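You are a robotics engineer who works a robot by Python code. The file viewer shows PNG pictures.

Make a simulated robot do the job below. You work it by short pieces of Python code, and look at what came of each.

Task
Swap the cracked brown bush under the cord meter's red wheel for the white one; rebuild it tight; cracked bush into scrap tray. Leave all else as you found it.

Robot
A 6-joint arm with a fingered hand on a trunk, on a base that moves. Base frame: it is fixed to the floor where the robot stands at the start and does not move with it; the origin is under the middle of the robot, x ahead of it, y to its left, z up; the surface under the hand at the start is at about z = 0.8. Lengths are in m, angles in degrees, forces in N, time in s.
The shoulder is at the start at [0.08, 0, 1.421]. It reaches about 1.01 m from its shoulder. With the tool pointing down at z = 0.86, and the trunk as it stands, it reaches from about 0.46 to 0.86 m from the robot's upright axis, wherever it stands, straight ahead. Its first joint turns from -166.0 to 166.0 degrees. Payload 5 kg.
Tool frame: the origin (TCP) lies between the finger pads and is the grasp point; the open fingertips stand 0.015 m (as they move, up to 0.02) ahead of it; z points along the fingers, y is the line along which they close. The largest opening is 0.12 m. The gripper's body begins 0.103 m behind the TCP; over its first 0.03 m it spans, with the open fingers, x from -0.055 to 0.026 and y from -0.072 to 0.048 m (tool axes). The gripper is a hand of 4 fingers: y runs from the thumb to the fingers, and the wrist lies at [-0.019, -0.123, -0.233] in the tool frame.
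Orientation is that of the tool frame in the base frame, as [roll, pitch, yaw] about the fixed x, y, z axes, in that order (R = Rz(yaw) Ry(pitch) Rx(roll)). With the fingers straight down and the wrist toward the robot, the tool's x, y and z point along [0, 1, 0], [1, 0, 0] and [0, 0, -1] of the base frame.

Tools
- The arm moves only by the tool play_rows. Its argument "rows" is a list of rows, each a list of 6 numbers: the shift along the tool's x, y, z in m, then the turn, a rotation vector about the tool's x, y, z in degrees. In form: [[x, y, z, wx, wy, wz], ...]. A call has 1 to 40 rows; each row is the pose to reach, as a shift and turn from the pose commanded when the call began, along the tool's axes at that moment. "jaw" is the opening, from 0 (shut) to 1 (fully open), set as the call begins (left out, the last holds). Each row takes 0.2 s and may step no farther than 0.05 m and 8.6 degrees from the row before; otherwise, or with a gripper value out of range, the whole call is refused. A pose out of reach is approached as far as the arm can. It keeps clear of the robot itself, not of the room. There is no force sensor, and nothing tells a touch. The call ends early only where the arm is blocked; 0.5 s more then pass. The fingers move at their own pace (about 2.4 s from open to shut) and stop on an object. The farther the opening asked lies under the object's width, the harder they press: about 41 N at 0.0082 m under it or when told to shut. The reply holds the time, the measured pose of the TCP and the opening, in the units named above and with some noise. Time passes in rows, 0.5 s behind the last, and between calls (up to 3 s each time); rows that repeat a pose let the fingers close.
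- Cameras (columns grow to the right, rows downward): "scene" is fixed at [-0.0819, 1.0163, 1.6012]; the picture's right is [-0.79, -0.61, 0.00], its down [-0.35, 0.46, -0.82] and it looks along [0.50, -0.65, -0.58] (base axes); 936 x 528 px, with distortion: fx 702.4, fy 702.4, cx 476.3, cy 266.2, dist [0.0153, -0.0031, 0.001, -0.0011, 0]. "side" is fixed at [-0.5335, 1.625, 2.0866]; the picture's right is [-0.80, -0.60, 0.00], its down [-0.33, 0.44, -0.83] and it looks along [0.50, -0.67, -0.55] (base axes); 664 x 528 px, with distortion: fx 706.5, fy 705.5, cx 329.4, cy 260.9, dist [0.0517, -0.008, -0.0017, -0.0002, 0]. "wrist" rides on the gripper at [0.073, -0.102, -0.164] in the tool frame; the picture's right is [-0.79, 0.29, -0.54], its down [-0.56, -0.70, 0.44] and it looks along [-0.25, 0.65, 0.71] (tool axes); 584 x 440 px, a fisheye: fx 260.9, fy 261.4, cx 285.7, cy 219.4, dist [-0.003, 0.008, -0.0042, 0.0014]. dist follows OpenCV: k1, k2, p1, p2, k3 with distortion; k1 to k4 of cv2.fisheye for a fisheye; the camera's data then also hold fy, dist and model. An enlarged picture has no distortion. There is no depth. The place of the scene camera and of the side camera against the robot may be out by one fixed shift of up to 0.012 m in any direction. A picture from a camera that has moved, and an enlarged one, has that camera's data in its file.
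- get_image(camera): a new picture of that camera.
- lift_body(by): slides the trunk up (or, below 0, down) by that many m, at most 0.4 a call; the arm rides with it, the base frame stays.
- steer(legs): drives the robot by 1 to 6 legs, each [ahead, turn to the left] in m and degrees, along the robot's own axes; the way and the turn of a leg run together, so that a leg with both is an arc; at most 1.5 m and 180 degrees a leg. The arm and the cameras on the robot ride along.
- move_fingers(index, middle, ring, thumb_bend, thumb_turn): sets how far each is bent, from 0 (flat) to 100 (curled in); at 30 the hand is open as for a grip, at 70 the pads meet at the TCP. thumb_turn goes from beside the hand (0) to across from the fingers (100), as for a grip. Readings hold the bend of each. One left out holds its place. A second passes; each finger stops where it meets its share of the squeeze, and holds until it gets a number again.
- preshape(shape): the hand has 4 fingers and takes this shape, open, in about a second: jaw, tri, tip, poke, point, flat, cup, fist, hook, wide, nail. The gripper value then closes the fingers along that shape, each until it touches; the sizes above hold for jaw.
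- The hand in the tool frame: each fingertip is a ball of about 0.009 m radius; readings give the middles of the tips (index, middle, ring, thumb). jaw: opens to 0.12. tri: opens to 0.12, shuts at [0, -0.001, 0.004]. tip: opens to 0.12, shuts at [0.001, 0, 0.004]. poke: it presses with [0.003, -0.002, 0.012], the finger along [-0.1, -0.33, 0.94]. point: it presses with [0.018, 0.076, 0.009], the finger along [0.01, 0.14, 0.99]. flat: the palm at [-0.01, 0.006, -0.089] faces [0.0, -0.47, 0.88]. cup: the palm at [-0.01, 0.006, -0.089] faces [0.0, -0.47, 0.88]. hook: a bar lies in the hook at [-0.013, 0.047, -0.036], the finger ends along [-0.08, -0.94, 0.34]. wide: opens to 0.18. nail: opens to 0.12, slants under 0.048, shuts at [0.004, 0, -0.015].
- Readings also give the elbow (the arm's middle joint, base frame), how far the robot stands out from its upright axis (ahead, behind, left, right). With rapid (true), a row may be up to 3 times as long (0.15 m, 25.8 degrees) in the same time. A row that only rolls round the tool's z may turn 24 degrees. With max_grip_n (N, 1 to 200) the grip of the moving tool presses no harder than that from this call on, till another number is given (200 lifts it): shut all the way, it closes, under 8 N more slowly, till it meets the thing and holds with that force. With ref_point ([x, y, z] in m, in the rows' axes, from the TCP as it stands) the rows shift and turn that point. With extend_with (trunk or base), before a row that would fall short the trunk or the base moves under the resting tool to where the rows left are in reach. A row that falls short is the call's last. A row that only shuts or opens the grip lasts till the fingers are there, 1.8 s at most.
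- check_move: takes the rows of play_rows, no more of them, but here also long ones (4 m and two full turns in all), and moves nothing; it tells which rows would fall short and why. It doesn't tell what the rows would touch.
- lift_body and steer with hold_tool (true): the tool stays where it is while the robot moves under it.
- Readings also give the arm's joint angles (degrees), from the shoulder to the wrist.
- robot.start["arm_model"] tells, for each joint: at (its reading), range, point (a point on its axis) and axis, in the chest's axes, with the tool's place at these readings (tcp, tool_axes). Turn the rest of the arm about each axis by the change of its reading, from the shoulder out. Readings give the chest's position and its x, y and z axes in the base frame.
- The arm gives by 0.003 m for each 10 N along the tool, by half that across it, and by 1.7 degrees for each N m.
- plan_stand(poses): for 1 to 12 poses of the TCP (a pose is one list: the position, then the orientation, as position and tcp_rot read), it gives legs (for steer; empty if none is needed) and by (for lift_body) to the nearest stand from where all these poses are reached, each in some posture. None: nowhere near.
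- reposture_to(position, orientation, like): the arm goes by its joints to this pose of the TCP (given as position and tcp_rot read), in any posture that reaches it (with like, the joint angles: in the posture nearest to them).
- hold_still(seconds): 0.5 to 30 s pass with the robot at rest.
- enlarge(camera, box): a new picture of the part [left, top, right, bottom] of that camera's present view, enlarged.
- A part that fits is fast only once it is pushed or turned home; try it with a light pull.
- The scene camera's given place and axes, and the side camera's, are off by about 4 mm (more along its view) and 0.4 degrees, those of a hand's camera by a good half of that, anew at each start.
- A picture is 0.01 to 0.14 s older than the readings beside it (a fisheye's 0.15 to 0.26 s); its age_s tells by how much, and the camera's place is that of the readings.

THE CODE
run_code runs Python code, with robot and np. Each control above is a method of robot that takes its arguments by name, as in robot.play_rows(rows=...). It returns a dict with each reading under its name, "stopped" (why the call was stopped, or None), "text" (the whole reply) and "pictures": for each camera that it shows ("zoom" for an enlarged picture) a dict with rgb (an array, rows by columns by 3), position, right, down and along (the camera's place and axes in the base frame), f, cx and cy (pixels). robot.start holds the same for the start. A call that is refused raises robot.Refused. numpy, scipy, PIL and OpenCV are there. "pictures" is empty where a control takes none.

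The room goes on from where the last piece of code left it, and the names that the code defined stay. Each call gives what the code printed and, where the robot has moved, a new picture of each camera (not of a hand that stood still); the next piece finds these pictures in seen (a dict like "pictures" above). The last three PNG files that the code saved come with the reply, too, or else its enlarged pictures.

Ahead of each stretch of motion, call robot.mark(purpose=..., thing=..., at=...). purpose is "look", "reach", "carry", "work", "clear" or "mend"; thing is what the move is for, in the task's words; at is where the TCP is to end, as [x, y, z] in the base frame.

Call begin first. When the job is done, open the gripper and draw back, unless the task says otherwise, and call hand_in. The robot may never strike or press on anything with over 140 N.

Request:
begin()

```text
The code runs in /workdir/runs/start0.
clock: 0.0
position: [0.5758, -0.1522, 0.9687]
tcp_rot: [-179.9, -0.1, 90.0]
gripper_width: 0.1196
shape: jaw
bend: [30.0, 30.0, 30.0, 30.0, 97.0]
fingertips: [[0.0084, 0.0677, 0.0037], [-0.0143, 0.0687, 0.005], [-0.0358, 0.0688, -0.0001], [0.0002, -0.0695, 0.0019]]
joint angles: [24.7, 10.9, 0.0, 116.0, 14.5, -92.5, -19.5]
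elbow: [0.1841, -0.0484, 1.0277]
trunk travel left (down, up): [-0.7, 0.14]
robot x, y, heading: [0.0006, -0.0018, -0.3]
stands out: [0.668, 0.296, 0.338, 0.338]
chest position: [0.0012, 0.0009, 1.4195]
chest axes: [[1.0, 0.0, -0.0001], [0.0, 1.0, 0.0], [0.0001, 0.0, 1.0]]
at 0 s; pictures: scene, wrist, side
```

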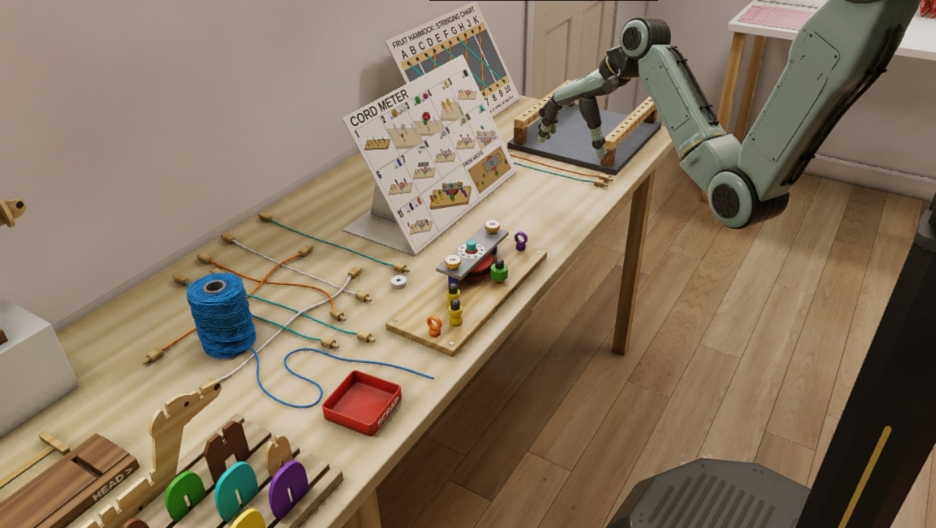

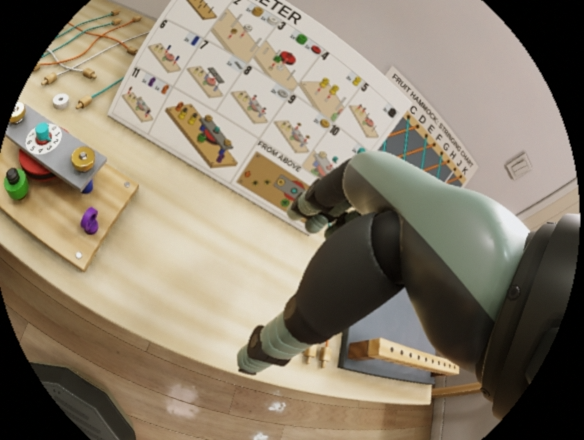

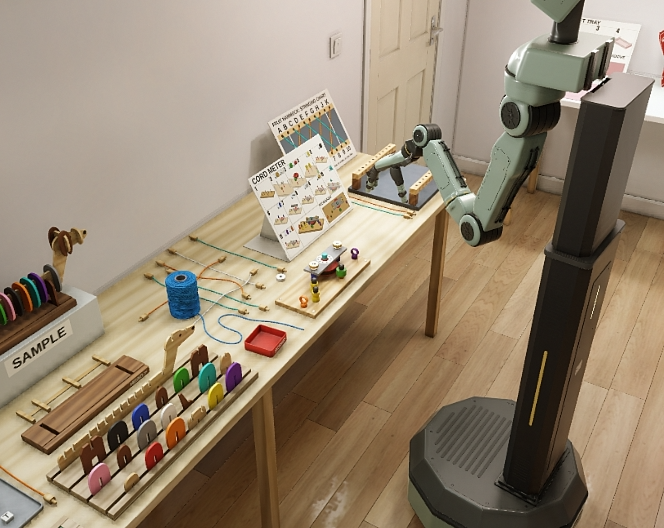

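```python
from PIL import Image
def sv(p,name):
    Image.fromarray(p['rgb']).save(name)
print(robot.start.keys())
print(robot.start['arm_model'])
for k,p in robot.start['pictures'].items():
    print(k,{a:b for a,b in p.items() if a!='rgb'})
r=robot.enlarge(camera='scene',box=[380,205,560,365]); sv(r['pictures']['zoom'],'a.png'); print(r['text']); print({a:b for a,b in r['pictures']['zoom'].items() if a!='rgb'})
r=robot.enlarge(camera='scene',box=[335,50,525,260]); sv(r['pictures']['zoom'],'b.png')
r=robot.enlarge(camera='wrist',box=[100,0,400,240]); sv(r['pictures']['zoom'],'c.png')
```

```text
dict_keys(['stopped', 'text', 'clock', 'position', 'tcp_rot', 'gripper_width', 'shape', 'bend', 'fingertips', 'joint angles', 'elbow', 'trunk travel left (down, up)', 'robot x, y, heading', 'stands out', 'chest position', 'chest axes', 'pictures', 'arm_model'])
{'at': [24.65, 10.95, 0.0, 116.0, 14.53, -92.46, -19.49], 'range': [[-164.0, 164.0], [-66.0, 124.0], [0.0, 0.0], [2.0, 147.0], [-164.0, 164.0], [-115.0, 115.0], [-172.0, 172.0]], 'point': [[0.0799, 0.0001, 0.1051], [0.0799, 0.0001, 0.0001], [0.101, -0.0096, -0.1198], [0.1847, -0.0481, -0.3923], [0.2849, -0.094, -0.3578], [0.4528, -0.171, -0.2189], [0.4949, -0.1711, -0.2748]], 'axis': [[0.0001, 0.0, -1.0], [-0.4171, -0.9089, 0.0], [0.0, 0.0, 0.0], [-0.4171, -0.9089, 0.0], [0.7263, -0.3333, 0.6012], [-0.2666, -0.9427, -0.2005], [0.6018, -0.0004, -0.7986]], 'slides': [False, False, False, False, False, False, False], 'tcp': [0.5757, -0.1517, -0.4519], 'tool_axes': [[0.0002, 1.0, -0.0003], [1.0, -0.0002, 0.0], [0.0, -0.0003, -1.0]]}
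scene {'position': array([-0.0819,  1.0163,  1.6012]), 'right': array([-0.7927, -0.6096,  0.    ]), 'down': array([-0.3511,  0.4565, -0.8175]), 'along': array([ 0.4983, -0.6481, -0.5759]), 'f': 702.4, 'cx': 476.3, 'cy': 266.2, 'fy': 702.4, 'dist': array([ 0.0153, -0.0031,  0.001 , -0.0011,  0.    ]), 'model': 'radial', 'age_s': 0.031}
wrist {'position': array([ 0.4726, -0.0793,  1.1315]), 'right': array([ 0.2867, -0.7902,  0.5417]), 'down': array([-0.701 , -0.5584, -0.4435]), 'along': array([ 0.653 , -0.2526, -0.714 ]), 'f': 260.9, 'cx': 285.7, 'cy': 219.4, 'fy': 261.4, 'dist': array([-0.003 ,  0.008 , -0.0042,  0.0014]), 'model': 'fisheye', 'age_s': 0.214}
side {'position': array([-0.5335,  1.625 ,  2.0866]), 'right': array([-0.7972, -0.6037,  0.    ]), 'down': array([-0.333 ,  0.4397, -0.8341]), 'along': array([ 0.5036, -0.665 , -0.5516]), 'f': 706.5, 'cx': 329.4, 'cy': 260.9, 'fy': 705.5, 'dist': array([ 0.0517, -0.008 , -0.0017, -0.0002,  0.    ]), 'model': 'radial', 'age_s': 0.046}
3.29 times; it has an f, cx and cy of its own
{'position': array([-0.0819,  1.0163,  1.6012]), 'right': array([-0.7927, -0.6096,  0.    ]), 'down': array([-0.3511,  0.4565, -0.8175]), 'along': array([ 0.4983, -0.6481, -0.5759]), 'f': 2308.8, 'cx': 488.4, 'cy': 201.0, 'age_s': 0.031}
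at 0 s; pictures: a.png, b.png, c.png
```

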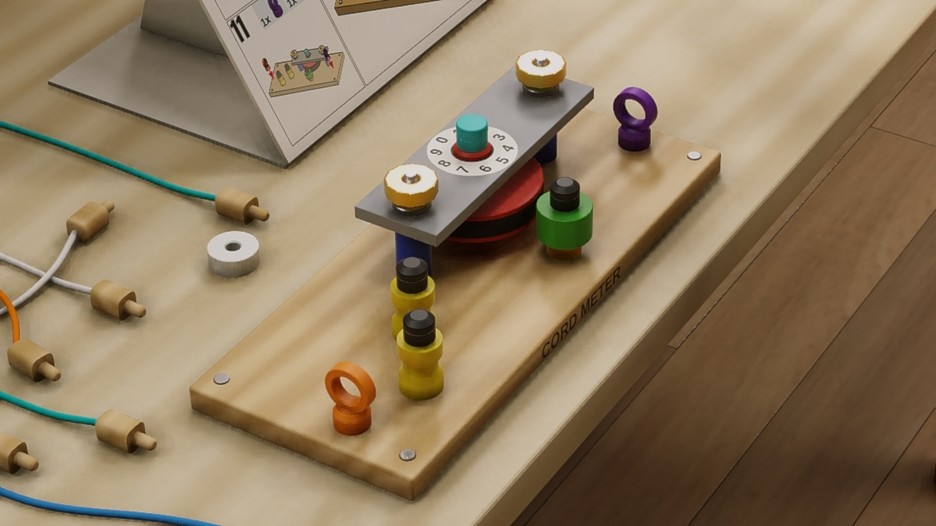

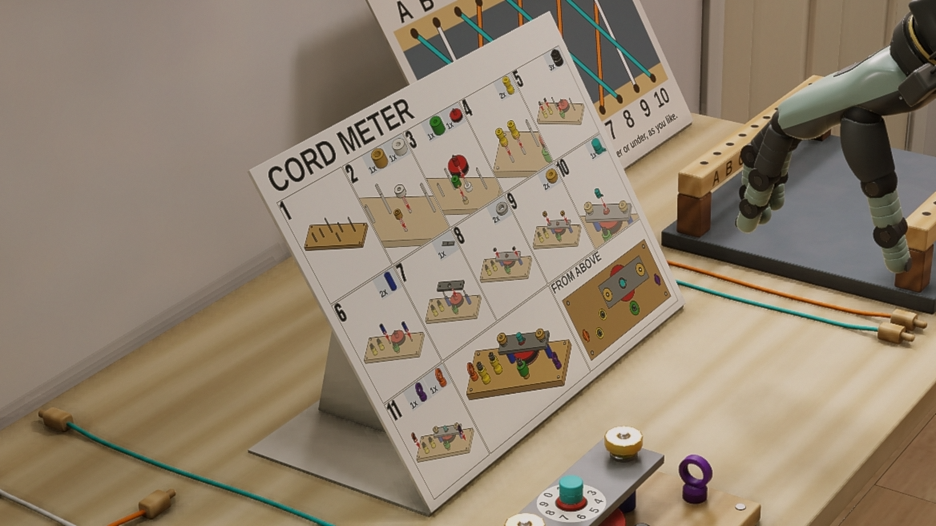

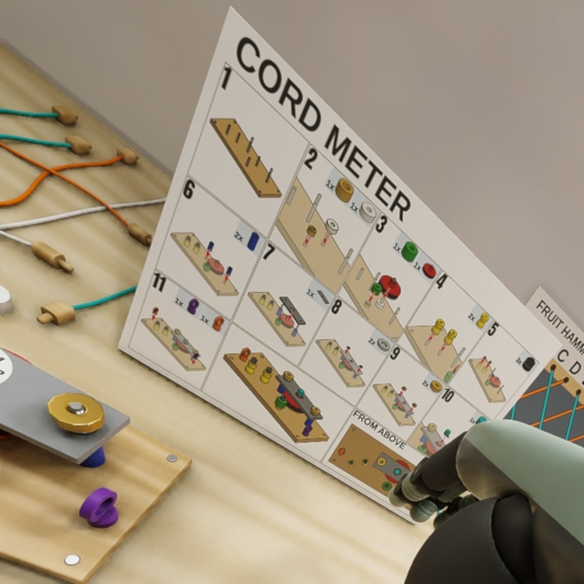

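```python
def z(cam,box,name):
    r=robot.enlarge(camera=cam,box=box); p=r['pictures']['zoom']; sv(p,name); return p
z('scene',[395,65,485,150],'a.png')
z('scene',[385,125,480,200],'b.png')
z('scene',[440,75,520,165],'c.png')
```

```text
at 0 s; pictures: a.png, b.png, c.png
```

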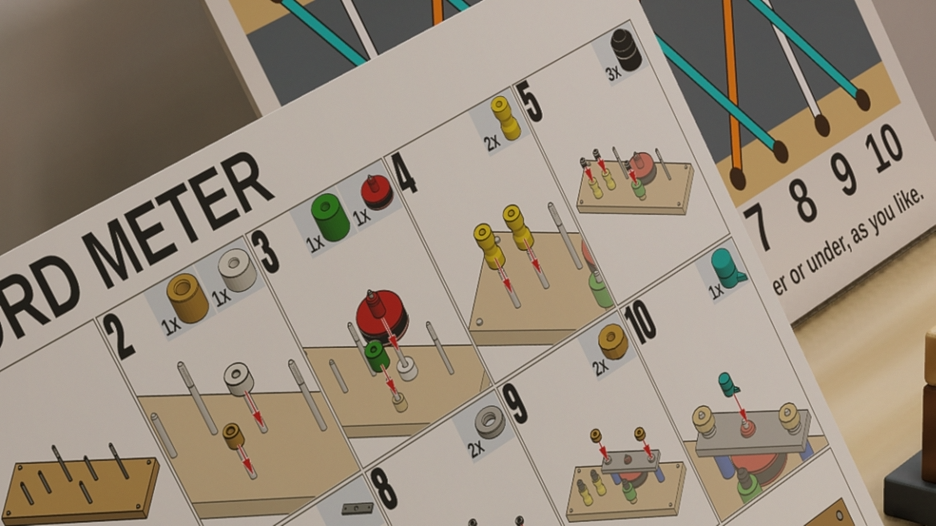

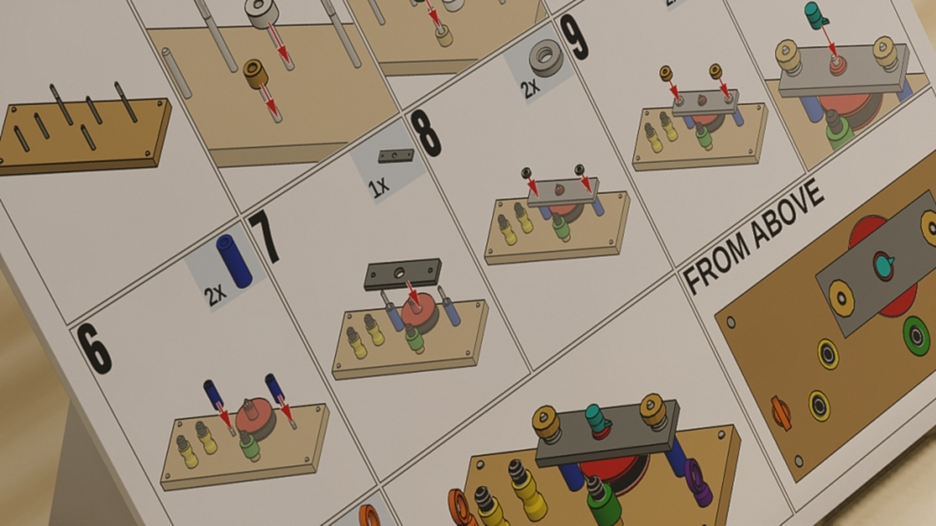

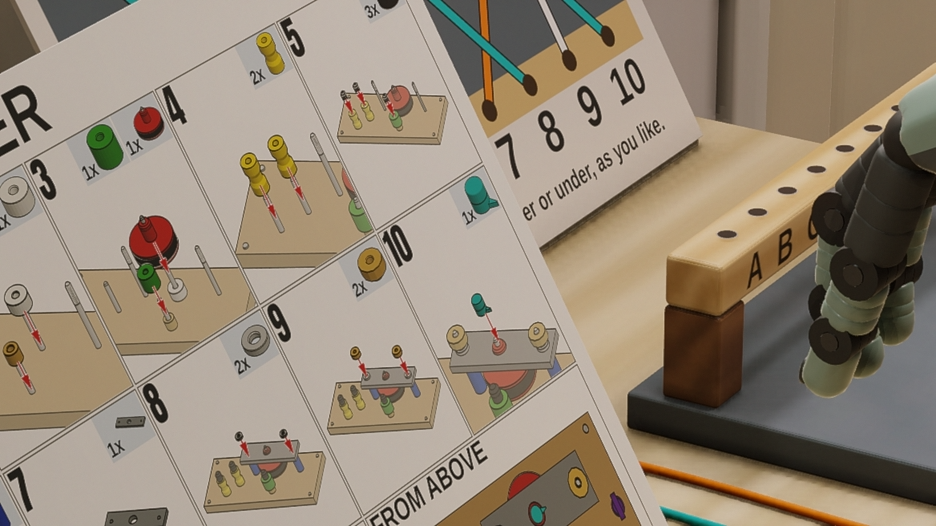

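```python
ps=z('scene',[430,212,530,300],'a.png')
pw=z('wrist',[0,80,140,260],'b.png')
pd=z('side',[270,230,380,325],'c.png')
```

```text
at 0 s; pictures: a.png, b.png, c.png
```

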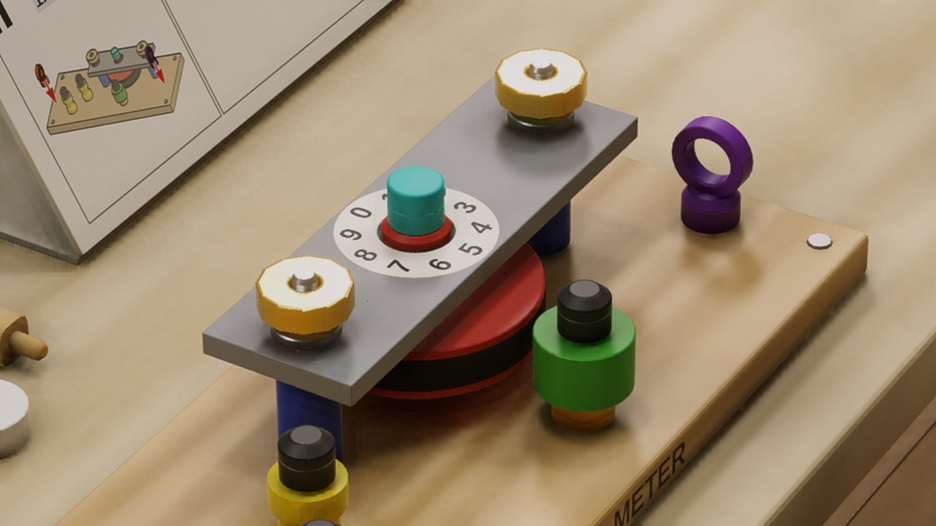

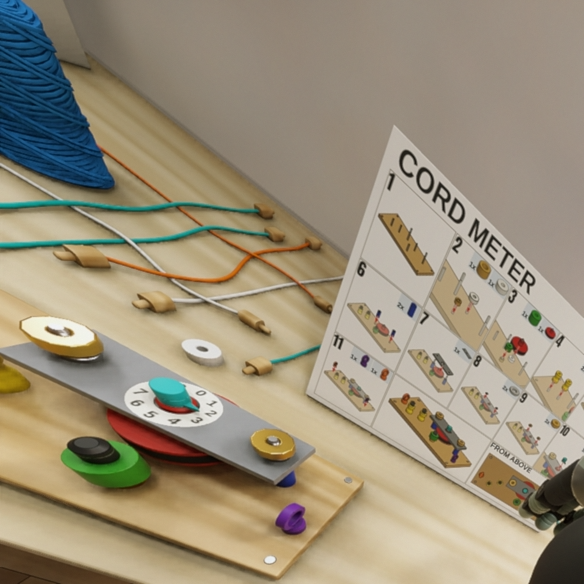

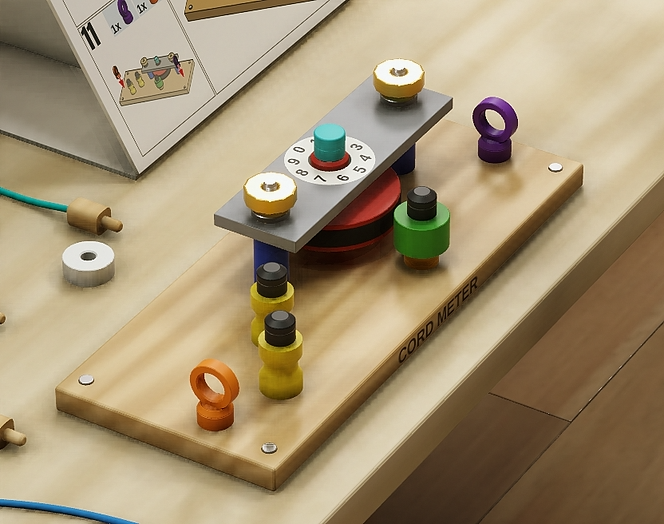

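```python
import cv2, pickle
from scipy.spatial.transform import Rotation as Rot
from scipy.optimize import least_squares
np.set_printoptions(precision=4,suppress=True,linewidth=150)
def ray(p,u,v):
    m=p.get('model')
    if m=='fisheye':
        K=np.array([[p['f'],0,p['cx']],[0,p['fy'],p['cy']],[0,0,1.]])
        x=(u-p['cx'])/p['f']; y=(v-p['cy'])/p['fy']; td=np.hypot(x,y); t=td; k=p['dist']
        for i in range(20): t=td/(1+k[0]*t**2+k[1]*t**4+k[2]*t**6+k[3]*t**8)
        d=np.array([x/td*np.sin(t),y/td*np.sin(t),np.cos(t)])
    elif m=='radial':
        K=np.array([[p['f'],0,p['cx']],[0,p['fy'],p['cy']],[0,0,1.]])
        xy=cv2.undistortPoints(np.array([[[u,v]]],float),K,np.array(p['dist']))[0,0]; d=np.array([xy[0],xy[1],1])
    else:
        d=np.array([(u-p['cx'])/p['f'],(v-p['cy'])/p['f'],1])
    d=d[0]*np.array(p['right'])+d[1]*np.array(p['down'])+d[2]*np.array(p['along'])
    return np.array(p['position']),d/np.linalg.norm(d)
def proj(p,X):
    X=np.atleast_2d(X)-np.array(p['position'])
    c=np.c_[X@p['right'],X@p['down'],X@p['along']]
    m=p.get('model')
    if m=='fisheye':
        r=np.hypot(c[:,0],c[:,1]); t=np.arctan2(r,c[:,2]); k=p['dist']; td=t*(1+k[0]*t**2+k[1]*t**4+k[2]*t**6+k[3]*t**8)
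        return np.c_[p['cx']+p['f']*td*c[:,0]/r,p['cy']+p['fy']*td*c[:,1]/r]
    if m=='radial':
        K=np.array([[p['f'],0,p['cx']],[0,p['fy'],p['cy']],[0,0,1.]])
        return cv2.projectPoints(c,np.zeros(3),np.zeros(3),K,np.array(p['dist']))[0][:,0]
    return np.c_[p['cx']+p['f']*c[:,0]/c[:,2],p['cy']+p['f']*c[:,1]/c[:,2]]
def onz(p,u,v,z0):
    o,d=ray(p,u,v); return o+d*(z0-o[2])/d[2]
def tri(obs):
    A=np.zeros((3,3));b=np.zeros(3);rs=[]
    for p,u,v in obs:
        o,d=ray(p,u,v);M=np.eye(3)-np.outer(d,d);A+=M;b+=M@o;rs.append((o,M))
    X=np.linalg.solve(A,b)
    return X,np.array([np.linalg.norm(M@(X-o)) for o,M in rs])
for n,p in (('ps',ps),('pw',pw),('pd',pd)): print(n,{a:b for a,b in p.items() if a!='rgb'})
S0=z('scene',[380,205,560,365],'a.png')
W0=z('wrist',[0,95,110,205],'b.png')
W1=z('wrist',[50,150,160,280],'c.png')
for n,p in (('W0',W0),('W1',W1)): print(n,{a:b for a,b in p.items() if a!='rgb'})
```

```text
ps {'position': array([-0.0819,  1.0163,  1.6012]), 'right': array([-0.7927, -0.6096,  0.    ]), 'down': array([-0.3511,  0.4565, -0.8175]), 'along': array([ 0.4983, -0.6481, -0.5759]), 'f': 4194.5, 'cx': 445.6, 'cy': 323.7, 'age_s': 0.031}
pw {'position': array([ 0.4726, -0.0793,  1.1315]), 'right': array([ 0.2867, -0.7902,  0.5417]), 'down': array([-0.701 , -0.5584, -0.4435]), 'along': array([ 0.653 , -0.2526, -0.714 ]), 'f': 241.2, 'cx': 517.1, 'cy': 517.1, 'age_s': 0.214}
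pd {'position': array([-0.5335,  1.625 ,  2.0866]), 'right': array([-0.7972, -0.6037,  0.    ]), 'down': array([-0.333 ,  0.4397, -0.8341]), 'along': array([ 0.5036, -0.665 , -0.5516]), 'f': 3890.7, 'cx': 356.2, 'cy': 170.0, 'age_s': 0.046}
W0 {'position': array([ 0.4726, -0.0793,  1.1315]), 'right': array([ 0.2867, -0.7902,  0.5417]), 'down': array([-0.701 , -0.5584, -0.4435]), 'along': array([ 0.653 , -0.2526, -0.714 ]), 'f': 280.9, 'cx': 602.2, 'cy': 602.2, 'age_s': 0.214}
W1 {'position': array([ 0.4726, -0.0793,  1.1315]), 'right': array([ 0.2867, -0.7902,  0.5417]), 'down': array([-0.701 , -0.5584, -0.4435]), 'along': array([ 0.653 , -0.2526, -0.714 ]), 'f': 738.5, 'cx': 970.3, 'cy': 311.1, 'age_s': 0.214}
at 0 s; pictures: a.png, b.png, c.png
```

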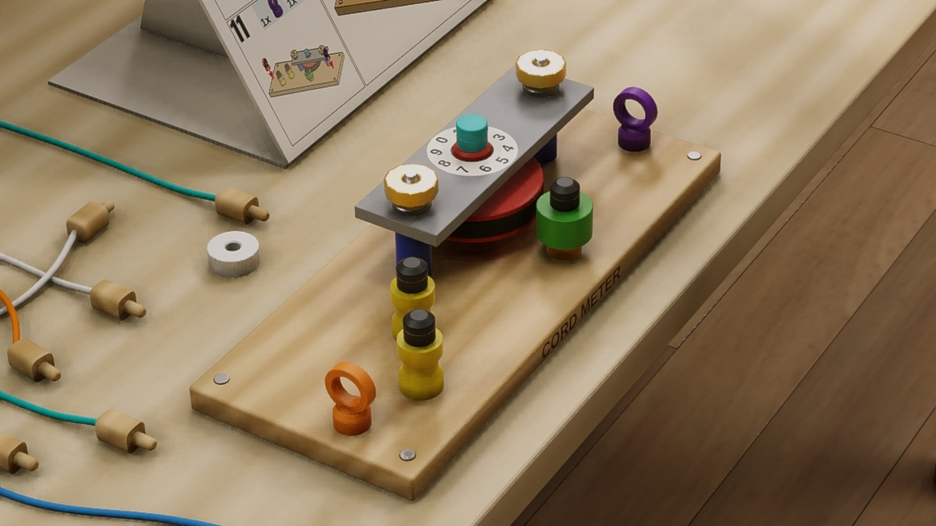

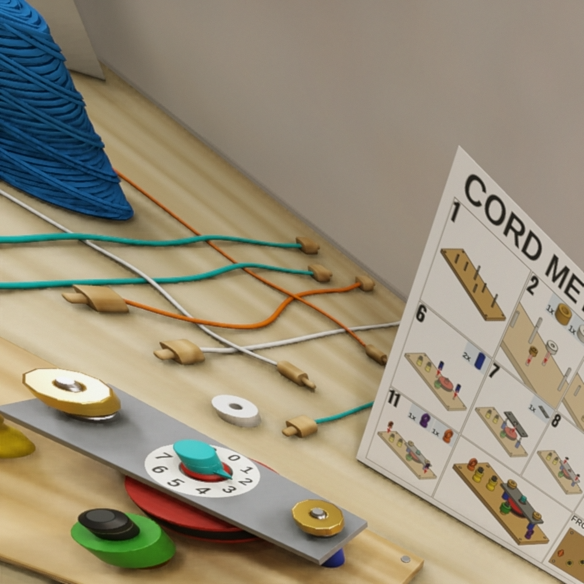

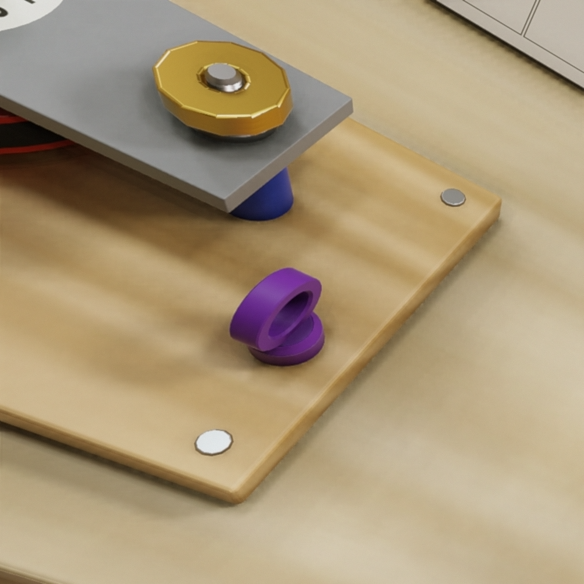

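```python
F={
'studR':[(ps,541,68),(W1,221,74),(pd,399,70)],
'studL':[(ps,305,278),(W0,66,383),(pd,269,185)],
'teal':[(ps,416,183),(W0,194,450),(pd,329,131)],
'screwFR':[(ps,819,241),(W1,213,441),(pd,555,167)],
'brFR':[(ps,637,118),(W1,228,202),(pd,453,97)],
'bush':[(S0,233,244),(W0,235,406),(pd,88,255)],
'cap':[(ps,584,289),(W0,99,516),(pd,422,191)],
}
for k,o in F.items():
    print(k,*tri(o),*tri(o[:2]))
```

```text
studR [0.6017 0.08   0.887 ] [0.0023 0.001  0.0032] [0.6001 0.0793 0.8869] [0.0006 0.0006]
studL [0.5883 0.2184 0.8855] [0.0027 0.0011 0.0037] [0.5865 0.2172 0.8853] [0.0007 0.0007]
teal [0.5944 0.1556 0.8854] [0.0027 0.0014 0.0041] [0.5926 0.1549 0.8846] [0.0006 0.0006]
screwFR [0.5266 0.0263 0.8218] [0.0031 0.0002 0.0029] [0.5252 0.0256 0.8217] [0.0017 0.0017]
brFR [0.5774 0.0595 0.8672] [0.0023 0.001  0.0033] [0.5759 0.0589 0.8668] [0.0006 0.0006]
bush [0.6927 0.255  0.8144] [0.0028 0.001  0.0037] [0.6907 0.254  0.8141] [0.0008 0.0008]
cap [0.5339 0.1493 0.8668] [0.0025 0.0007 0.0032] [0.5324 0.1486 0.8665] [0.0009 0.0009]
at 0 s; pictures: none, as the robot has not moved
```

```python
AM=robot.start['arm_model']
q_at=np.array(AM['at']); PT=np.array(AM['point']); AX=np.array(AM['axis']); RG=np.array(AM['range'])
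R_at=np.array(AM['tool_axes']).T; T_at=np.array(AM['tcp'])
def fk(q,chest):
    R=np.eye(3);t=np.zeros(3);pts=[]
    for i in range(7):
        pts.append(R@PT[i]+t+chest)
        if i==2: continue
        Ri=Rot.from_rotvec(AX[i]/np.linalg.norm(AX[i])*np.radians(q[i]-q_at[i])).as_matrix()
        t=R@(PT[i]-Ri@PT[i])+t;R=R@Ri
    return R@T_at+t+chest,R@R_at,pts
def Rdown(yaw): return Rot.from_euler('xyz',[180,0,yaw],degrees=True).as_matrix()
IDX=[0,1,3,4,5,6]
def ik(P,R,q0,chest):
    def f(x):
        q=np.zeros(7);q[IDX]=x;p,r,_=fk(q,chest)
        return np.r_[p-P,0.3*Rot.from_matrix(r@R.T).as_rotvec()]
    s=least_squares(f,np.array(q0)[IDX]);q=np.zeros(7);q[IDX]=s.x
    return q,np.linalg.norm(s.fun)
def ok(q): return all(RG[i,0]<=q[i]<=RG[i,1] for i in IDX)
for dz in (0,0.13):
  chest=np.array([0.001,0.001,1.4195+dz])
  for name,P in (('R',[0.600,0.079,0.882]),('L',[0.5865,0.217,0.882])):
    print(dz,name)
    for sg in (1,-1):
        q=q_at.copy()
        for yaw in range(90,90+sg*181,sg*20):
            q,e=ik(np.array(P),Rdown(yaw),q,chest)
            print('  ',yaw,np.round(q).astype(int),round(e,4),ok(q),np.round(fk(q,chest)[2][3],2))
# chart corners, tray
for n,uv in dict(chartBL=(415,254),chartBR=(516,174),trayA=(354,385),trayFront=(373,436),trayL=(326,419),trayR=(400,403),footL=(344,230)).items():
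    print(n,onz(robot.start['pictures']['scene'],*uv,0.802))
sc=robot.start['pictures']['scene'];wr=robot.start['pictures']['wrist']
print(tri([(sc,343,117),(W0,459,146)]))
```

```text
0 R
   90 [ -8   5   0 108  -5 -76   8] 0.0 True [0.15 0.01 1.02]
   110 [ -2   6   0 107  11 -77 -17] 0.0 True [0.16 0.   1.02]
   130 [  2  10   0 102  24 -83 -39] 0.0 True [ 0.19 -0.    1.03]
   150 [  5  15   0  95  33 -92 -58] 0.0 True [ 0.22 -0.01  1.04]
   170 [   5   21    0   86   38 -101  -76] 0.0 True [ 0.26 -0.02  1.05]
   190 [   4   27    0   76   38 -109  -93] 0.0 True [ 0.3  -0.01  1.08]
   210 [   2   33    0   66   35 -116 -111] 0.0 False [ 0.34 -0.01  1.1 ]
   230 [  -1   39    0   56   28 -121 -130] 0.0 False [0.36 0.01 1.13]
   250 [  -5   42    0   49   18 -125 -149] 0.0 False [0.38 0.03 1.14]
   270 [  -9   44    0   47    6 -127 -169] 0.0 False [0.39 0.05 1.15]
   90 [ -8   5   0 108  -5 -76   8] 0.0 True [0.15 0.01 1.02]
   70 [-14   6   0 107 -20 -81  32] 0.0 True [0.16 0.02 1.02]
   50 [-19  10   0 102 -31 -91  53] 0.0 True [0.18 0.04 1.02]
   30 [ -22   15    0   95  -37 -101   71] 0.0 True [0.21 0.05 1.04]
   10 [ -22   21    0   86  -39 -111   89] 0.0 True [0.25 0.07 1.05]
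   -10 [ -21   27    0   76  -36 -119  108] 0.0 False [0.29 0.08 1.07]
   -30 [ -19   33    0   66  -29 -125  128] 0.0 False [0.32 0.08 1.1 ]
   -50 [ -16   38    0   57  -18 -128  149] 0.0 False [0.35 0.08 1.12]
   -70 [ -12   42    0   49   -6 -128  170] 0.0 False [0.38 0.07 1.14]
   -90 [  -9   44    0   47    6 -127  191] 0.0 False [0.39 0.05 1.15]
0 L
   90 [-27   9   0 103 -16 -79  26] 0.0 True [0.17 0.05 1.02]
   110 [-21   8   0 104  -1 -75   1] 0.0 True [0.17 0.04 1.02]
   130 [-16  10   0 101  14 -77 -23] 0.0 True [0.19 0.03 1.03]
   150 [-12  14   0  96  27 -84 -44] 0.0 True [0.22 0.03 1.03]
   170 [-10  20   0  87  34 -92 -64] 0.0 True [0.25 0.03 1.05]
   190 [ -10   26    0   77   38 -101  -81] 0.0 True [0.29 0.04 1.07]
   210 [ -12   33    0   66   37 -108  -99] 0.0 True [0.33 0.05 1.1 ]
   230 [ -14   40    0   54   32 -114 -118] 0.0 True [0.36 0.07 1.13]
   250 [ -17   46    0   43   24 -117 -137] 0.0 False [0.38 0.09 1.16]
   270 [ -21   50    0   34   14 -119 -157] 0.0 False [0.4  0.12 1.19]
   90 [-27   9   0 103 -16 -79  26] 0.0 True [0.17 0.05 1.02]
   70 [-32  12   0  99 -28 -87  47] 0.0 True [0.18 0.07 1.03]
   50 [-35  17   0  92 -36 -97  67] 0.0 True [0.21 0.09 1.04]
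   30 [ -36   23    0   83  -39 -106   85] 0.0 True [0.24 0.11 1.06]
   10 [ -36   29    0   73  -37 -115  104] 0.0 True [0.27 0.14 1.08]
   -10 [ -34   36    0   61  -30 -121  124] 0.0 False [0.3  0.15 1.11]
   -30 [ -31   42    0   50  -20 -123  145] 0.0 False [0.34 0.16 1.14]
   -50 [ -28   48    0   39   -9 -123  166] 0.0 False [0.37 0.15 1.17]
   -70 [ -24   51    0   32    3 -120  185] 0.0 False [0.39 0.14 1.19]
   -90 [ -21   50    0   34   14 -119  203] 0.0 False [0.4  0.12 1.19]
0.13 R
   90 [ -8   3   0  89  -6 -55  10] 0.0 True [0.14 0.01 1.14]
   110 [ -2   4   0  87  13 -56 -21] 0.0 True [0.15 0.   1.15]
   130 [  2   8   0  82  27 -64 -48] 0.0 True [ 0.18 -0.    1.15]
   150 [  5  14   0  74  35 -74 -70] 0.0 True [ 0.22 -0.01  1.16]
   170 [  5  21   0  64  37 -83 -89] 0.0 True [ 0.26 -0.02  1.18]
   190 [   4   29    0   50   36  -90 -107] 0.0 True [ 0.31 -0.02  1.21]
   210 [   2   39    0   33   31  -93 -126] 0.0 True [ 0.37 -0.01  1.26]
   230 [  -1   50    0   12   23  -90 -145] 0.0082 True [0.42 0.01 1.32]
   250 [  -5   50    0   12   15  -94 -158] 0.0192 True [0.42 0.03 1.32]
   270 [  -9   51    0   12    5  -96 -173] 0.0228 False [0.42 0.05 1.32]
   90 [ -8   3   0  89  -6 -55  10] 0.0 True [0.14 0.01 1.14]
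   70 [-14   4   0  87 -23 -61  40] 0.0 True [0.15 0.02 1.15]
   50 [-19   8   0  82 -33 -72  64] 0.0 True [0.17 0.03 1.15]
   30 [-22  14   0  74 -37 -84  84] 0.0 True [0.21 0.05 1.16]
   10 [-22  21   0  64 -36 -93 103] 0.0 True [0.25 0.07 1.18]
   -10 [ -21   29    0   51  -31 -100  121] 0.0 True [0.3  0.08 1.21]
   -30 [ -19   39    0   34  -24 -101  140] 0.0 True [0.35 0.09 1.26]
   -50 [-16  50   0  12 -14 -95 159] 0.0076 True [0.4  0.09 1.32]
   -70 [-12  50   0  12  -5 -97 173] 0.0188 False [0.41 0.07 1.32]
   -90 [ -9  51   0  12   5 -96 187] 0.0228 False [0.42 0.05 1.32]
0.13 L
   90 [-27   7   0  83 -19 -58  33] 0.0 True [0.16 0.04 1.15]
   110 [-21   7   0  84  -1 -54   2] 0.0 True [0.16 0.03 1.15]
   130 [-16   9   0  81  17 -57 -29] 0.0 True [0.18 0.03 1.15]
   150 [-12  14   0  75  30 -65 -55] 0.0 True [0.21 0.03 1.16]
   170 [-10  20   0  65  36 -74 -76] 0.0 True [0.25 0.03 1.18]
   190 [-10  28   0  53  37 -82 -96] 0.0 True [0.3  0.04 1.21]
   210 [ -12   39    0   34   35  -87 -115] 0.0 True [0.36 0.06 1.26]
   230 [ -14   50    0   12   29  -85 -135] 0.0113 True [0.41 0.08 1.32]
   250 [ -17   51    0   12   21  -90 -148] 0.0273 True [0.41 0.1  1.32]
   270 [ -21   51    0   12   12  -94 -162] 0.0365 True [0.4  0.12 1.33]
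   90 [-27   7   0  83 -19 -58  33] 0.0 True [0.16 0.04 1.15]
   70 [-32  11   0  79 -31 -68  58] 0.0 True [0.18 0.06 1.16]
   50 [-35  16   0  71 -36 -79  80] 0.0 True [0.2  0.09 1.17]
   30 [-36  23   0  61 -37 -89  99] 0.0 True [0.24 0.12 1.19]
   10 [-36  32   0  46 -33 -95 118] 0.0 True [0.28 0.15 1.22]
   -10 [-34  46   0  18 -26 -92 139] 0.0 True [0.35 0.18 1.3 ]
   -30 [-31  50   0  12 -17 -93 155] 0.0187 True [0.37 0.18 1.32]
   -50 [-28  51   0  12  -7 -95 169] 0.032 True [0.38 0.16 1.32]
   -70 [-24  52   0  12   3 -96 183] 0.0381 False [0.39 0.14 1.33]
   -90 [-21  51   0  12  12 -94 198] 0.0365 False [0.4  0.12 1.33]
chartBL [0.7342 0.1585 0.802 ]
chartBR [ 0.7702 -0.2501  0.802 ]
trayA [0.5638 0.4956 0.802 ]
trayFront [0.4659 0.5526 0.802 ]
trayL [0.5454 0.5718 0.802 ]
trayR [0.4793 0.4799 0.802 ]
footL [0.9146 0.1824 0.802 ]
(array([0.8779, 0.1807, 1.066 ]), array([0.001, 0.001]))
at 0 s; pictures: none, as the robot has not moved
```

```python
for i in range(4):
    r=robot.get_image(camera='wrist'); p=r['pictures']['wrist']; print(list(r.keys()),r['text'],p['position'],p['along'])
A1=z('scene',[440,248,470,275],'a.png')
A2=z('scene',[456,232,490,262],'b.png')
A3=z('scene',[384,268,414,295],'c.png')
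for p in (A1,A2,A3): print(p['f'],p['cx'],p['cy'])
```

```text
['stopped', 'text', 'taken', 'pictures'] taken [ 0.4726 -0.0793  1.1315] [ 0.653  -0.2526 -0.714 ]
['stopped', 'text', 'taken', 'pictures'] taken [ 0.4726 -0.0793  1.1315] [ 0.653  -0.2526 -0.714 ]
['stopped', 'text', 'taken', 'pictures'] taken [ 0.4726 -0.0793  1.1315] [ 0.653  -0.2526 -0.714 ]
['stopped', 'text', 'taken', 'pictures'] taken [ 0.4726 -0.0793  1.1315] [ 0.653  -0.2526 -0.714 ]
11110.4 805.1 337.1
11110.4 519.8 566.6
11110.4 1689.8 21.1
at 0 s; pictures: a.png, b.png, c.png
```

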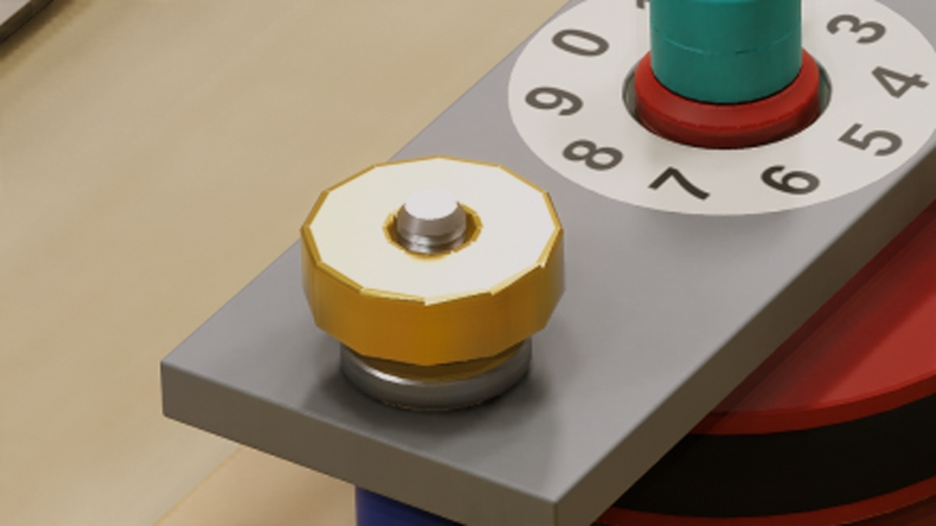

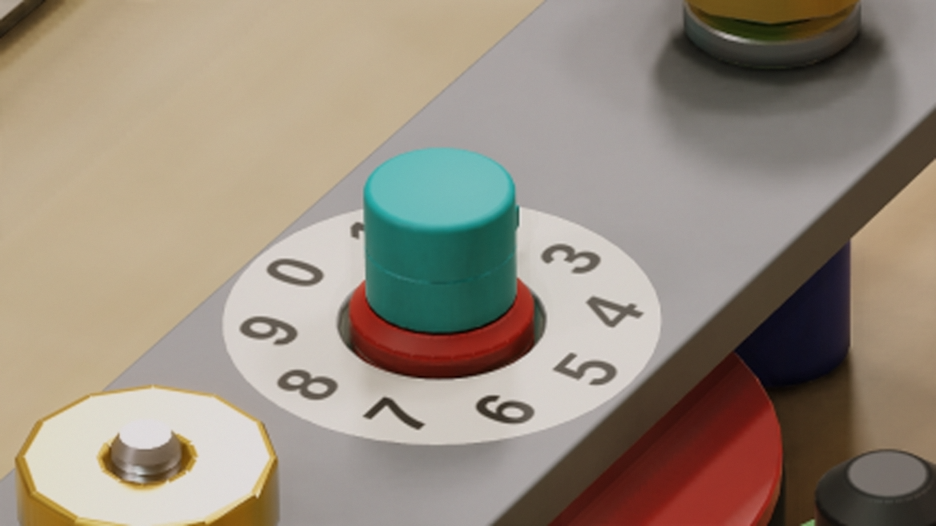

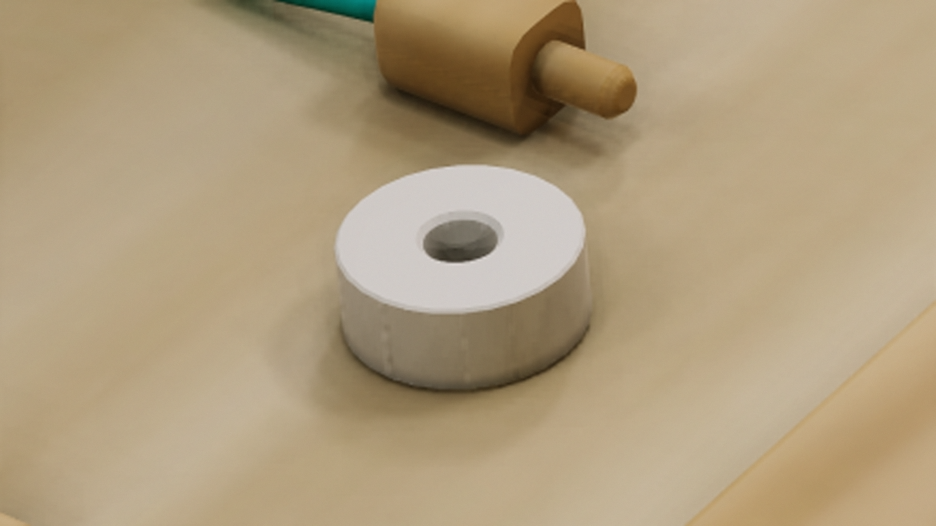

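```python
CMD={'p':np.array([0.5760,-0.1518,0.9684]),'R':Rdown(90)}
LOG=[]
def Rof(r): return Rot.from_euler('xyz',r['tcp_rot'],degrees=True).as_matrix()
def yawof(R): return np.degrees(np.arctan2(R[1,0],R[0,0]))
def show(r):
    e=np.array(r['position'])-CMD['p']; er=np.degrees(Rot.from_matrix(Rof(r)@CMD['R'].T).as_rotvec())
    print('t',r['clock'],'stop',r['stopped'],'pos',r['position'],'rot',r['tcp_rot'],'err mm',np.round(e*1000,1),'erot',np.round(er,1),'w',r['gripper_width'])
    print('   tips',r['fingertips'],'q',r['joint angles'],'chest',r['chest position'])
def mkrows(poses):
    return [list(map(float,np.r_[CMD['R'].T@(np.array(p)-CMD['p']),np.degrees(Rot.from_matrix(CMD['R'].T@R).as_rotvec())])) for p,R in poses]
def play(poses,quiet=False,**kw):
    global last
    r=robot.play_rows(rows=mkrows(poses),**kw)
    CMD['p']=np.array(poses[-1][0],float);CMD['R']=poses[-1][1]
    LOG.append((r,CMD['p'].copy(),CMD['R'].copy())); last=r
    if not quiet or r['stopped']: show(r)
    if r['stopped']: print(r['text'])
    return r
def path(wps,step=0.03,astep=7.0,rad=0.02,start=None,ease=True):
    """rounded path through waypoints (p,R); eased at both ends"""
    P=[np.array(CMD['p'] if start is None else start[0])]+[np.array(w[0],float) for w in wps]
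    Rs=[CMD['R'] if start is None else start[1]]+[w[1] for w in wps]
    n=len(P)-1
    def at(s):
        i=min(int(s),n-1);f=s-i
        return P[i]+(P[i+1]-P[i])*f, Rs[i]@Rot.from_rotvec(Rot.from_matrix(Rs[i].T@Rs[i+1]).as_rotvec()*f).as_matrix()
    L=[max(np.linalg.norm(P[i+1]-P[i]),1e-6) for i in range(n)]
    S=np.linspace(0,n,200*n+1);pts=[];rots=[]
    for s in S:
        p,R=at(s);j=int(round(s))
        if 0<j<n:
            a=min(rad/L[j-1],0.5);b=min(rad/L[j],0.5)
            if j-a<s<j+b:
                t=0.5*(s-(j-a))/a if s<j else 0.5+0.5*(s-j)/b
                p=(1-t)**2*at(j-a)[0]+2*t*(1-t)*P[j]+t*t*at(j+b)[0]
        pts.append(p);rots.append(R)
    pts=np.array(pts)
    c=[0]
    for i in range(1,len(S)):
        c.append(c[-1]+max(np.linalg.norm(pts[i]-pts[i-1])/step,np.degrees(Rot.from_matrix(rots[i-1].T@rots[i]).magnitude())/astep,1e-9))
    c=np.array(c);N=max(1,int(np.ceil(c[-1]+(1.5 if ease else 0))))
    w=np.ones(N)
    if ease and N>=3:
        w[0]=0.55;w[-1]=0.35;w[-2]=0.75
    cs=np.cumsum(w)/w.sum()*c[-1]
    return [(pts[k],rots[k]) for k in [min(int(np.searchsorted(c,x-1e-9)),len(S)-1) if m<N-1 else len(S)-1 for m,x in enumerate(cs)]]
def hold(n): return [(CMD['p'].copy(),CMD['R'])]*n
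TEAL=np.array([0.5926,0.1549])
robot.mark(purpose='reach',thing='teal pointer on the red wheel',at=[0.594,0.156,0.883])
r=robot.preshape(shape='tri'); show(r)
r=play(path([([0.592,0.11,0.95],Rdown(95)),([0.5926,0.157,0.93],Rdown(95.6))],step=0.035),jaw=0.38)
```

```text
t 0.9 stop None pos [0.5758, -0.1522, 0.9688] rot [-179.9, -0.1, 90.0] err mm [-0.2 -0.4  0.4] erot [0.1 0.1 0. ] w 0.1183
   tips [[0.0108, 0.0679, 0.0041], [-0.0116, 0.0688, 0.005], [-0.0334, -0.009, -0.0632], [0.0, -0.0697, 0.002]] q [24.6, 10.9, 0.0, 116.0, 14.5, -92.5, -19.5] chest [0.0011, 0.0009, 1.4195]
t 3.5 stop None pos [0.5928, 0.1567, 0.9306] rot [180.0, 0.1, 95.3] err mm [ 0.2 -0.3  0.6] erot [-0.1 -0.  -0.3] w 0.0449
   tips [[0.0108, 0.0307, 0.0057], [-0.0121, 0.0313, 0.0052], [-0.0335, -0.0081, -0.0651], [-0.0007, -0.0329, 0.004]] q [-17.8, 8.8, 0.0, 111.9, -7.5, -84.4, 10.7] chest [0.001, 0.0011, 1.4195]
at 4 s; pictures: scene, wrist, side
```

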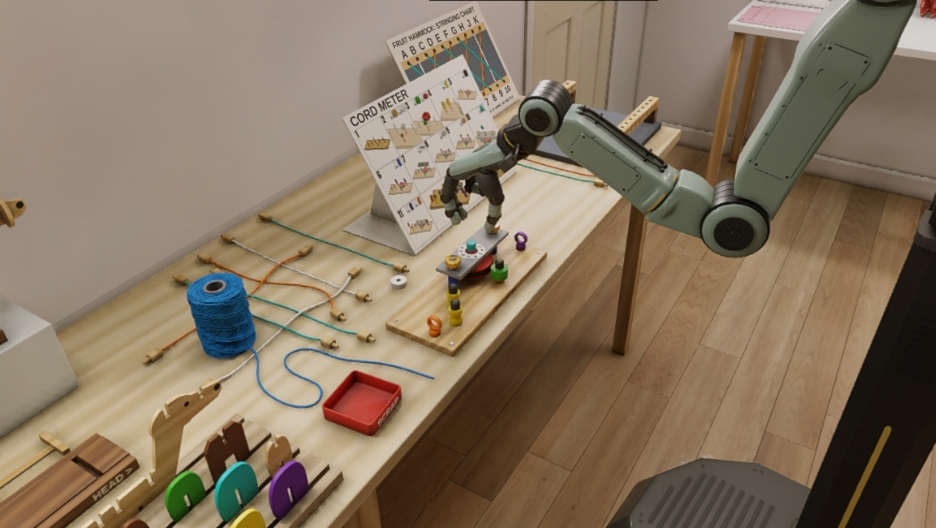

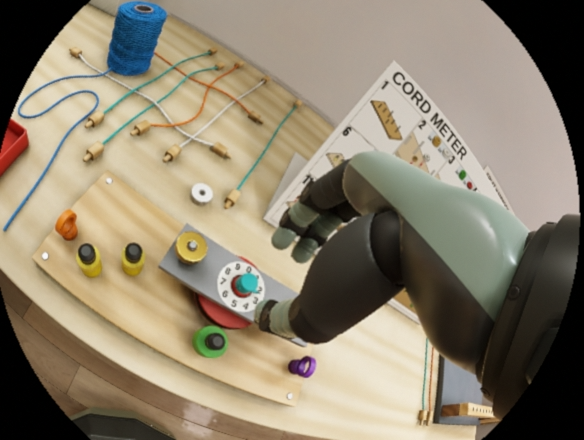

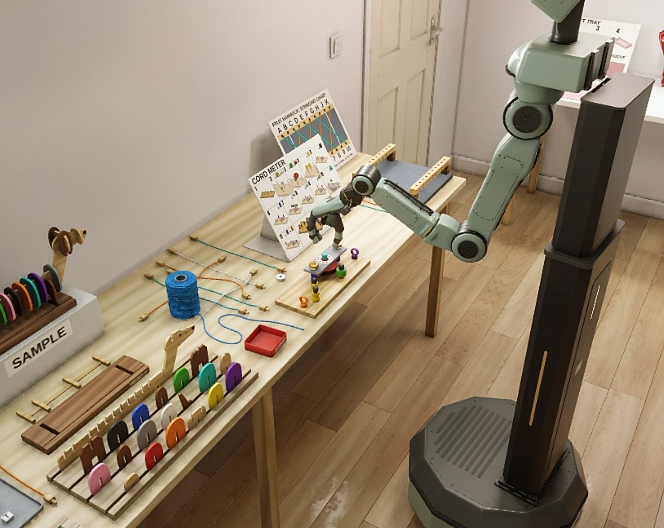

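```python
H1=z('wrist',[205,215,315,345],'a.png')
H2=z('wrist',[155,175,245,285],'b.png')
H3=z('scene',[430,175,520,275],'c.png')
for p in (H1,H2,H3): print({a:b for a,b in p.items() if a!='rgb'})
WH=seen['wrist']
```

```text
{'position': array([0.4843, 0.2208, 1.0952]), 'right': array([ 0.3603, -0.7586,  0.543 ]), 'down': array([-0.6438, -0.6233, -0.4437]), 'along': array([ 0.6751, -0.1898, -0.713 ]), 'f': 1046.7, 'cx': 409.8, 'cy': 18.0, 'age_s': 0.234}
{'position': array([0.4843, 0.2208, 1.0952]), 'right': array([ 0.3603, -0.7586,  0.543 ]), 'down': array([-0.6438, -0.6233, -0.4437]), 'along': array([ 0.6751, -0.1898, -0.713 ]), 'f': 1246.2, 'cx': 739.4, 'cy': 233.7, 'age_s': 0.234}
{'position': array([-0.0819,  1.0163,  1.6012]), 'right': array([-0.7927, -0.6096,  0.    ]), 'down': array([-0.3511,  0.4565, -0.8175]), 'along': array([ 0.4983, -0.6481, -0.5759]), 'f': 3691.4, 'cx': 474.7, 'cy': 479.2, 'age_s': 0.051}
at 4 s; pictures: a.png, b.png, c.png
```

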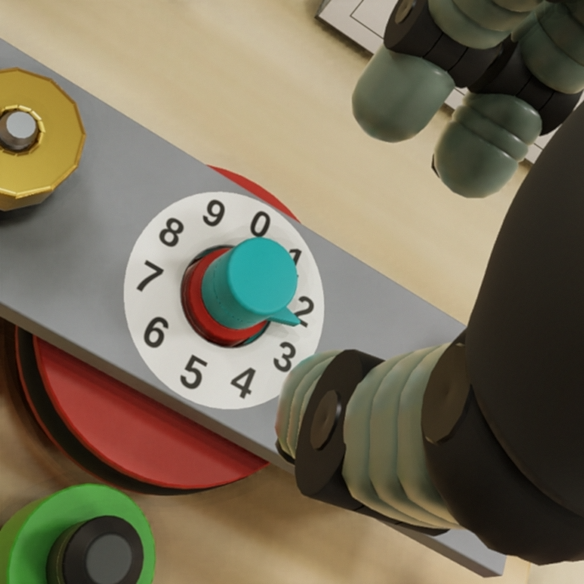

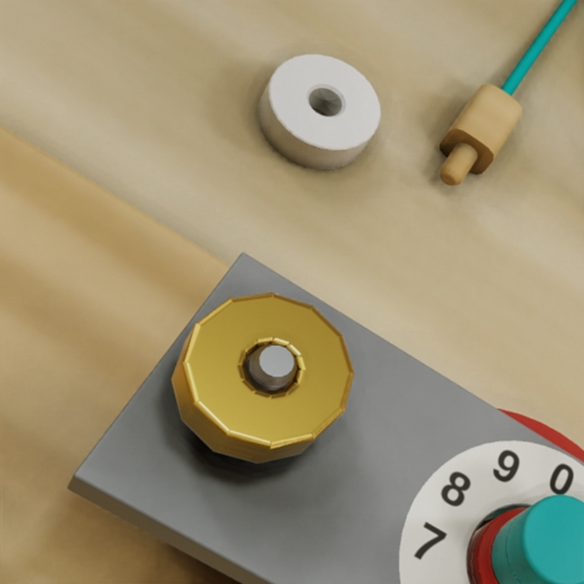

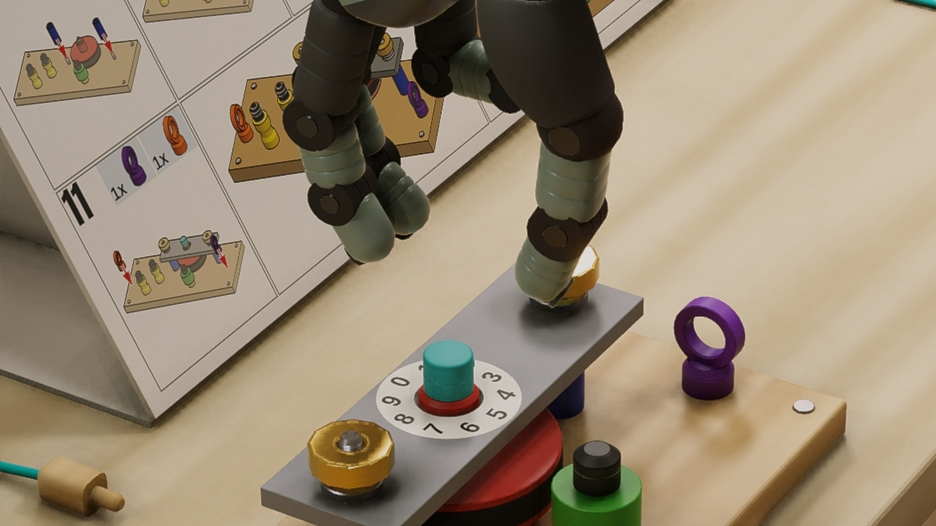

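```python
def tipsW(r): return np.array(r['position'])+np.array(r['fingertips'])@Rof(r).T
def overlay(p,name,balls=(),pts=(),circles=(),lines=(),scale=1):
    im=np.ascontiguousarray(p['rgb']).copy()
    if scale!=1: im=cv2.resize(im,None,fx=scale,fy=scale,interpolation=cv2.INTER_CUBIC)
    def px(X): return np.round(((proj(p,X)+0.5)*scale-0.5)*16).astype(np.int32)
    for X,rad in balls:
        d=X-p['position'];D=np.linalg.norm(d);d=d/D;a=np.cross(d,[0,0,1]);a/=np.linalg.norm(a);b=np.cross(d,a)
        t=np.linspace(0,2*np.pi,60)[:,None]
        cv2.polylines(im,[px(X+rad*(np.cos(t)*a+np.sin(t)*b))],True,(255,0,255),1,cv2.LINE_AA,4)
    for X in pts:
        u=px(X)[0];cv2.circle(im,(int(u[0]),int(u[1])),32,(255,0,0),-1,cv2.LINE_AA,4)
    for X,rad in circles:
        t=np.linspace(0,2*np.pi,90)[:,None]
        cv2.polylines(im,[px(np.array(X)+rad*(np.cos(t)*[1,0,0]+np.sin(t)*[0,1,0]))],True,(0,255,0),1,cv2.LINE_AA,4)
    for L in lines:
        cv2.polylines(im,[px(np.array(L))],False,(0,255,255),1,cv2.LINE_AA,4)
    Image.fromarray(im).save(name)
rH=last
T=tipsW(rH)
overlay(H1,'a.png',balls=[(t,0.009) for t in T],scale=1.5)
overlay(H3,'b.png',balls=[(t,0.009) for t in T])
print(tri([(H1,262,272),(W0,194,450)]),tri([(H1,262,272),(A2,440,187)]))
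print(tri([(H2,276,360),(W0,66,383)]),tri([(H2,276,360),(A1,432,204)]))
print(tri([(H2,325,100),(W0,235,406)]),tri([(H2,325,100),(A3,460,236)]))
print(tri([(H1,110,558),(W0,99,516)]),tri([(H1,110,558),(A2,888,473)]))
```

```text
(array([0.598 , 0.1637, 0.876 ]), array([0.0005, 0.0005])) (array([0.5851, 0.1682, 0.8964]), array([0.0028, 0.0028]))
(array([0.5915, 0.2274, 0.8776]), array([0.0006, 0.0006])) (array([0.5811, 0.2261, 0.8949]), array([0.0023, 0.0023]))
(array([0.6988, 0.2653, 0.8042]), array([0.0002, 0.0002])) (array([0.6839, 0.2621, 0.8216]), array([0.0019, 0.0019]))
(array([0.5358, 0.1571, 0.8573]), array([0.0004, 0.0004])) (array([0.5291, 0.1591, 0.8736]), array([0.0043, 0.0043]))
at 4 s; pictures: a.png, b.png
```

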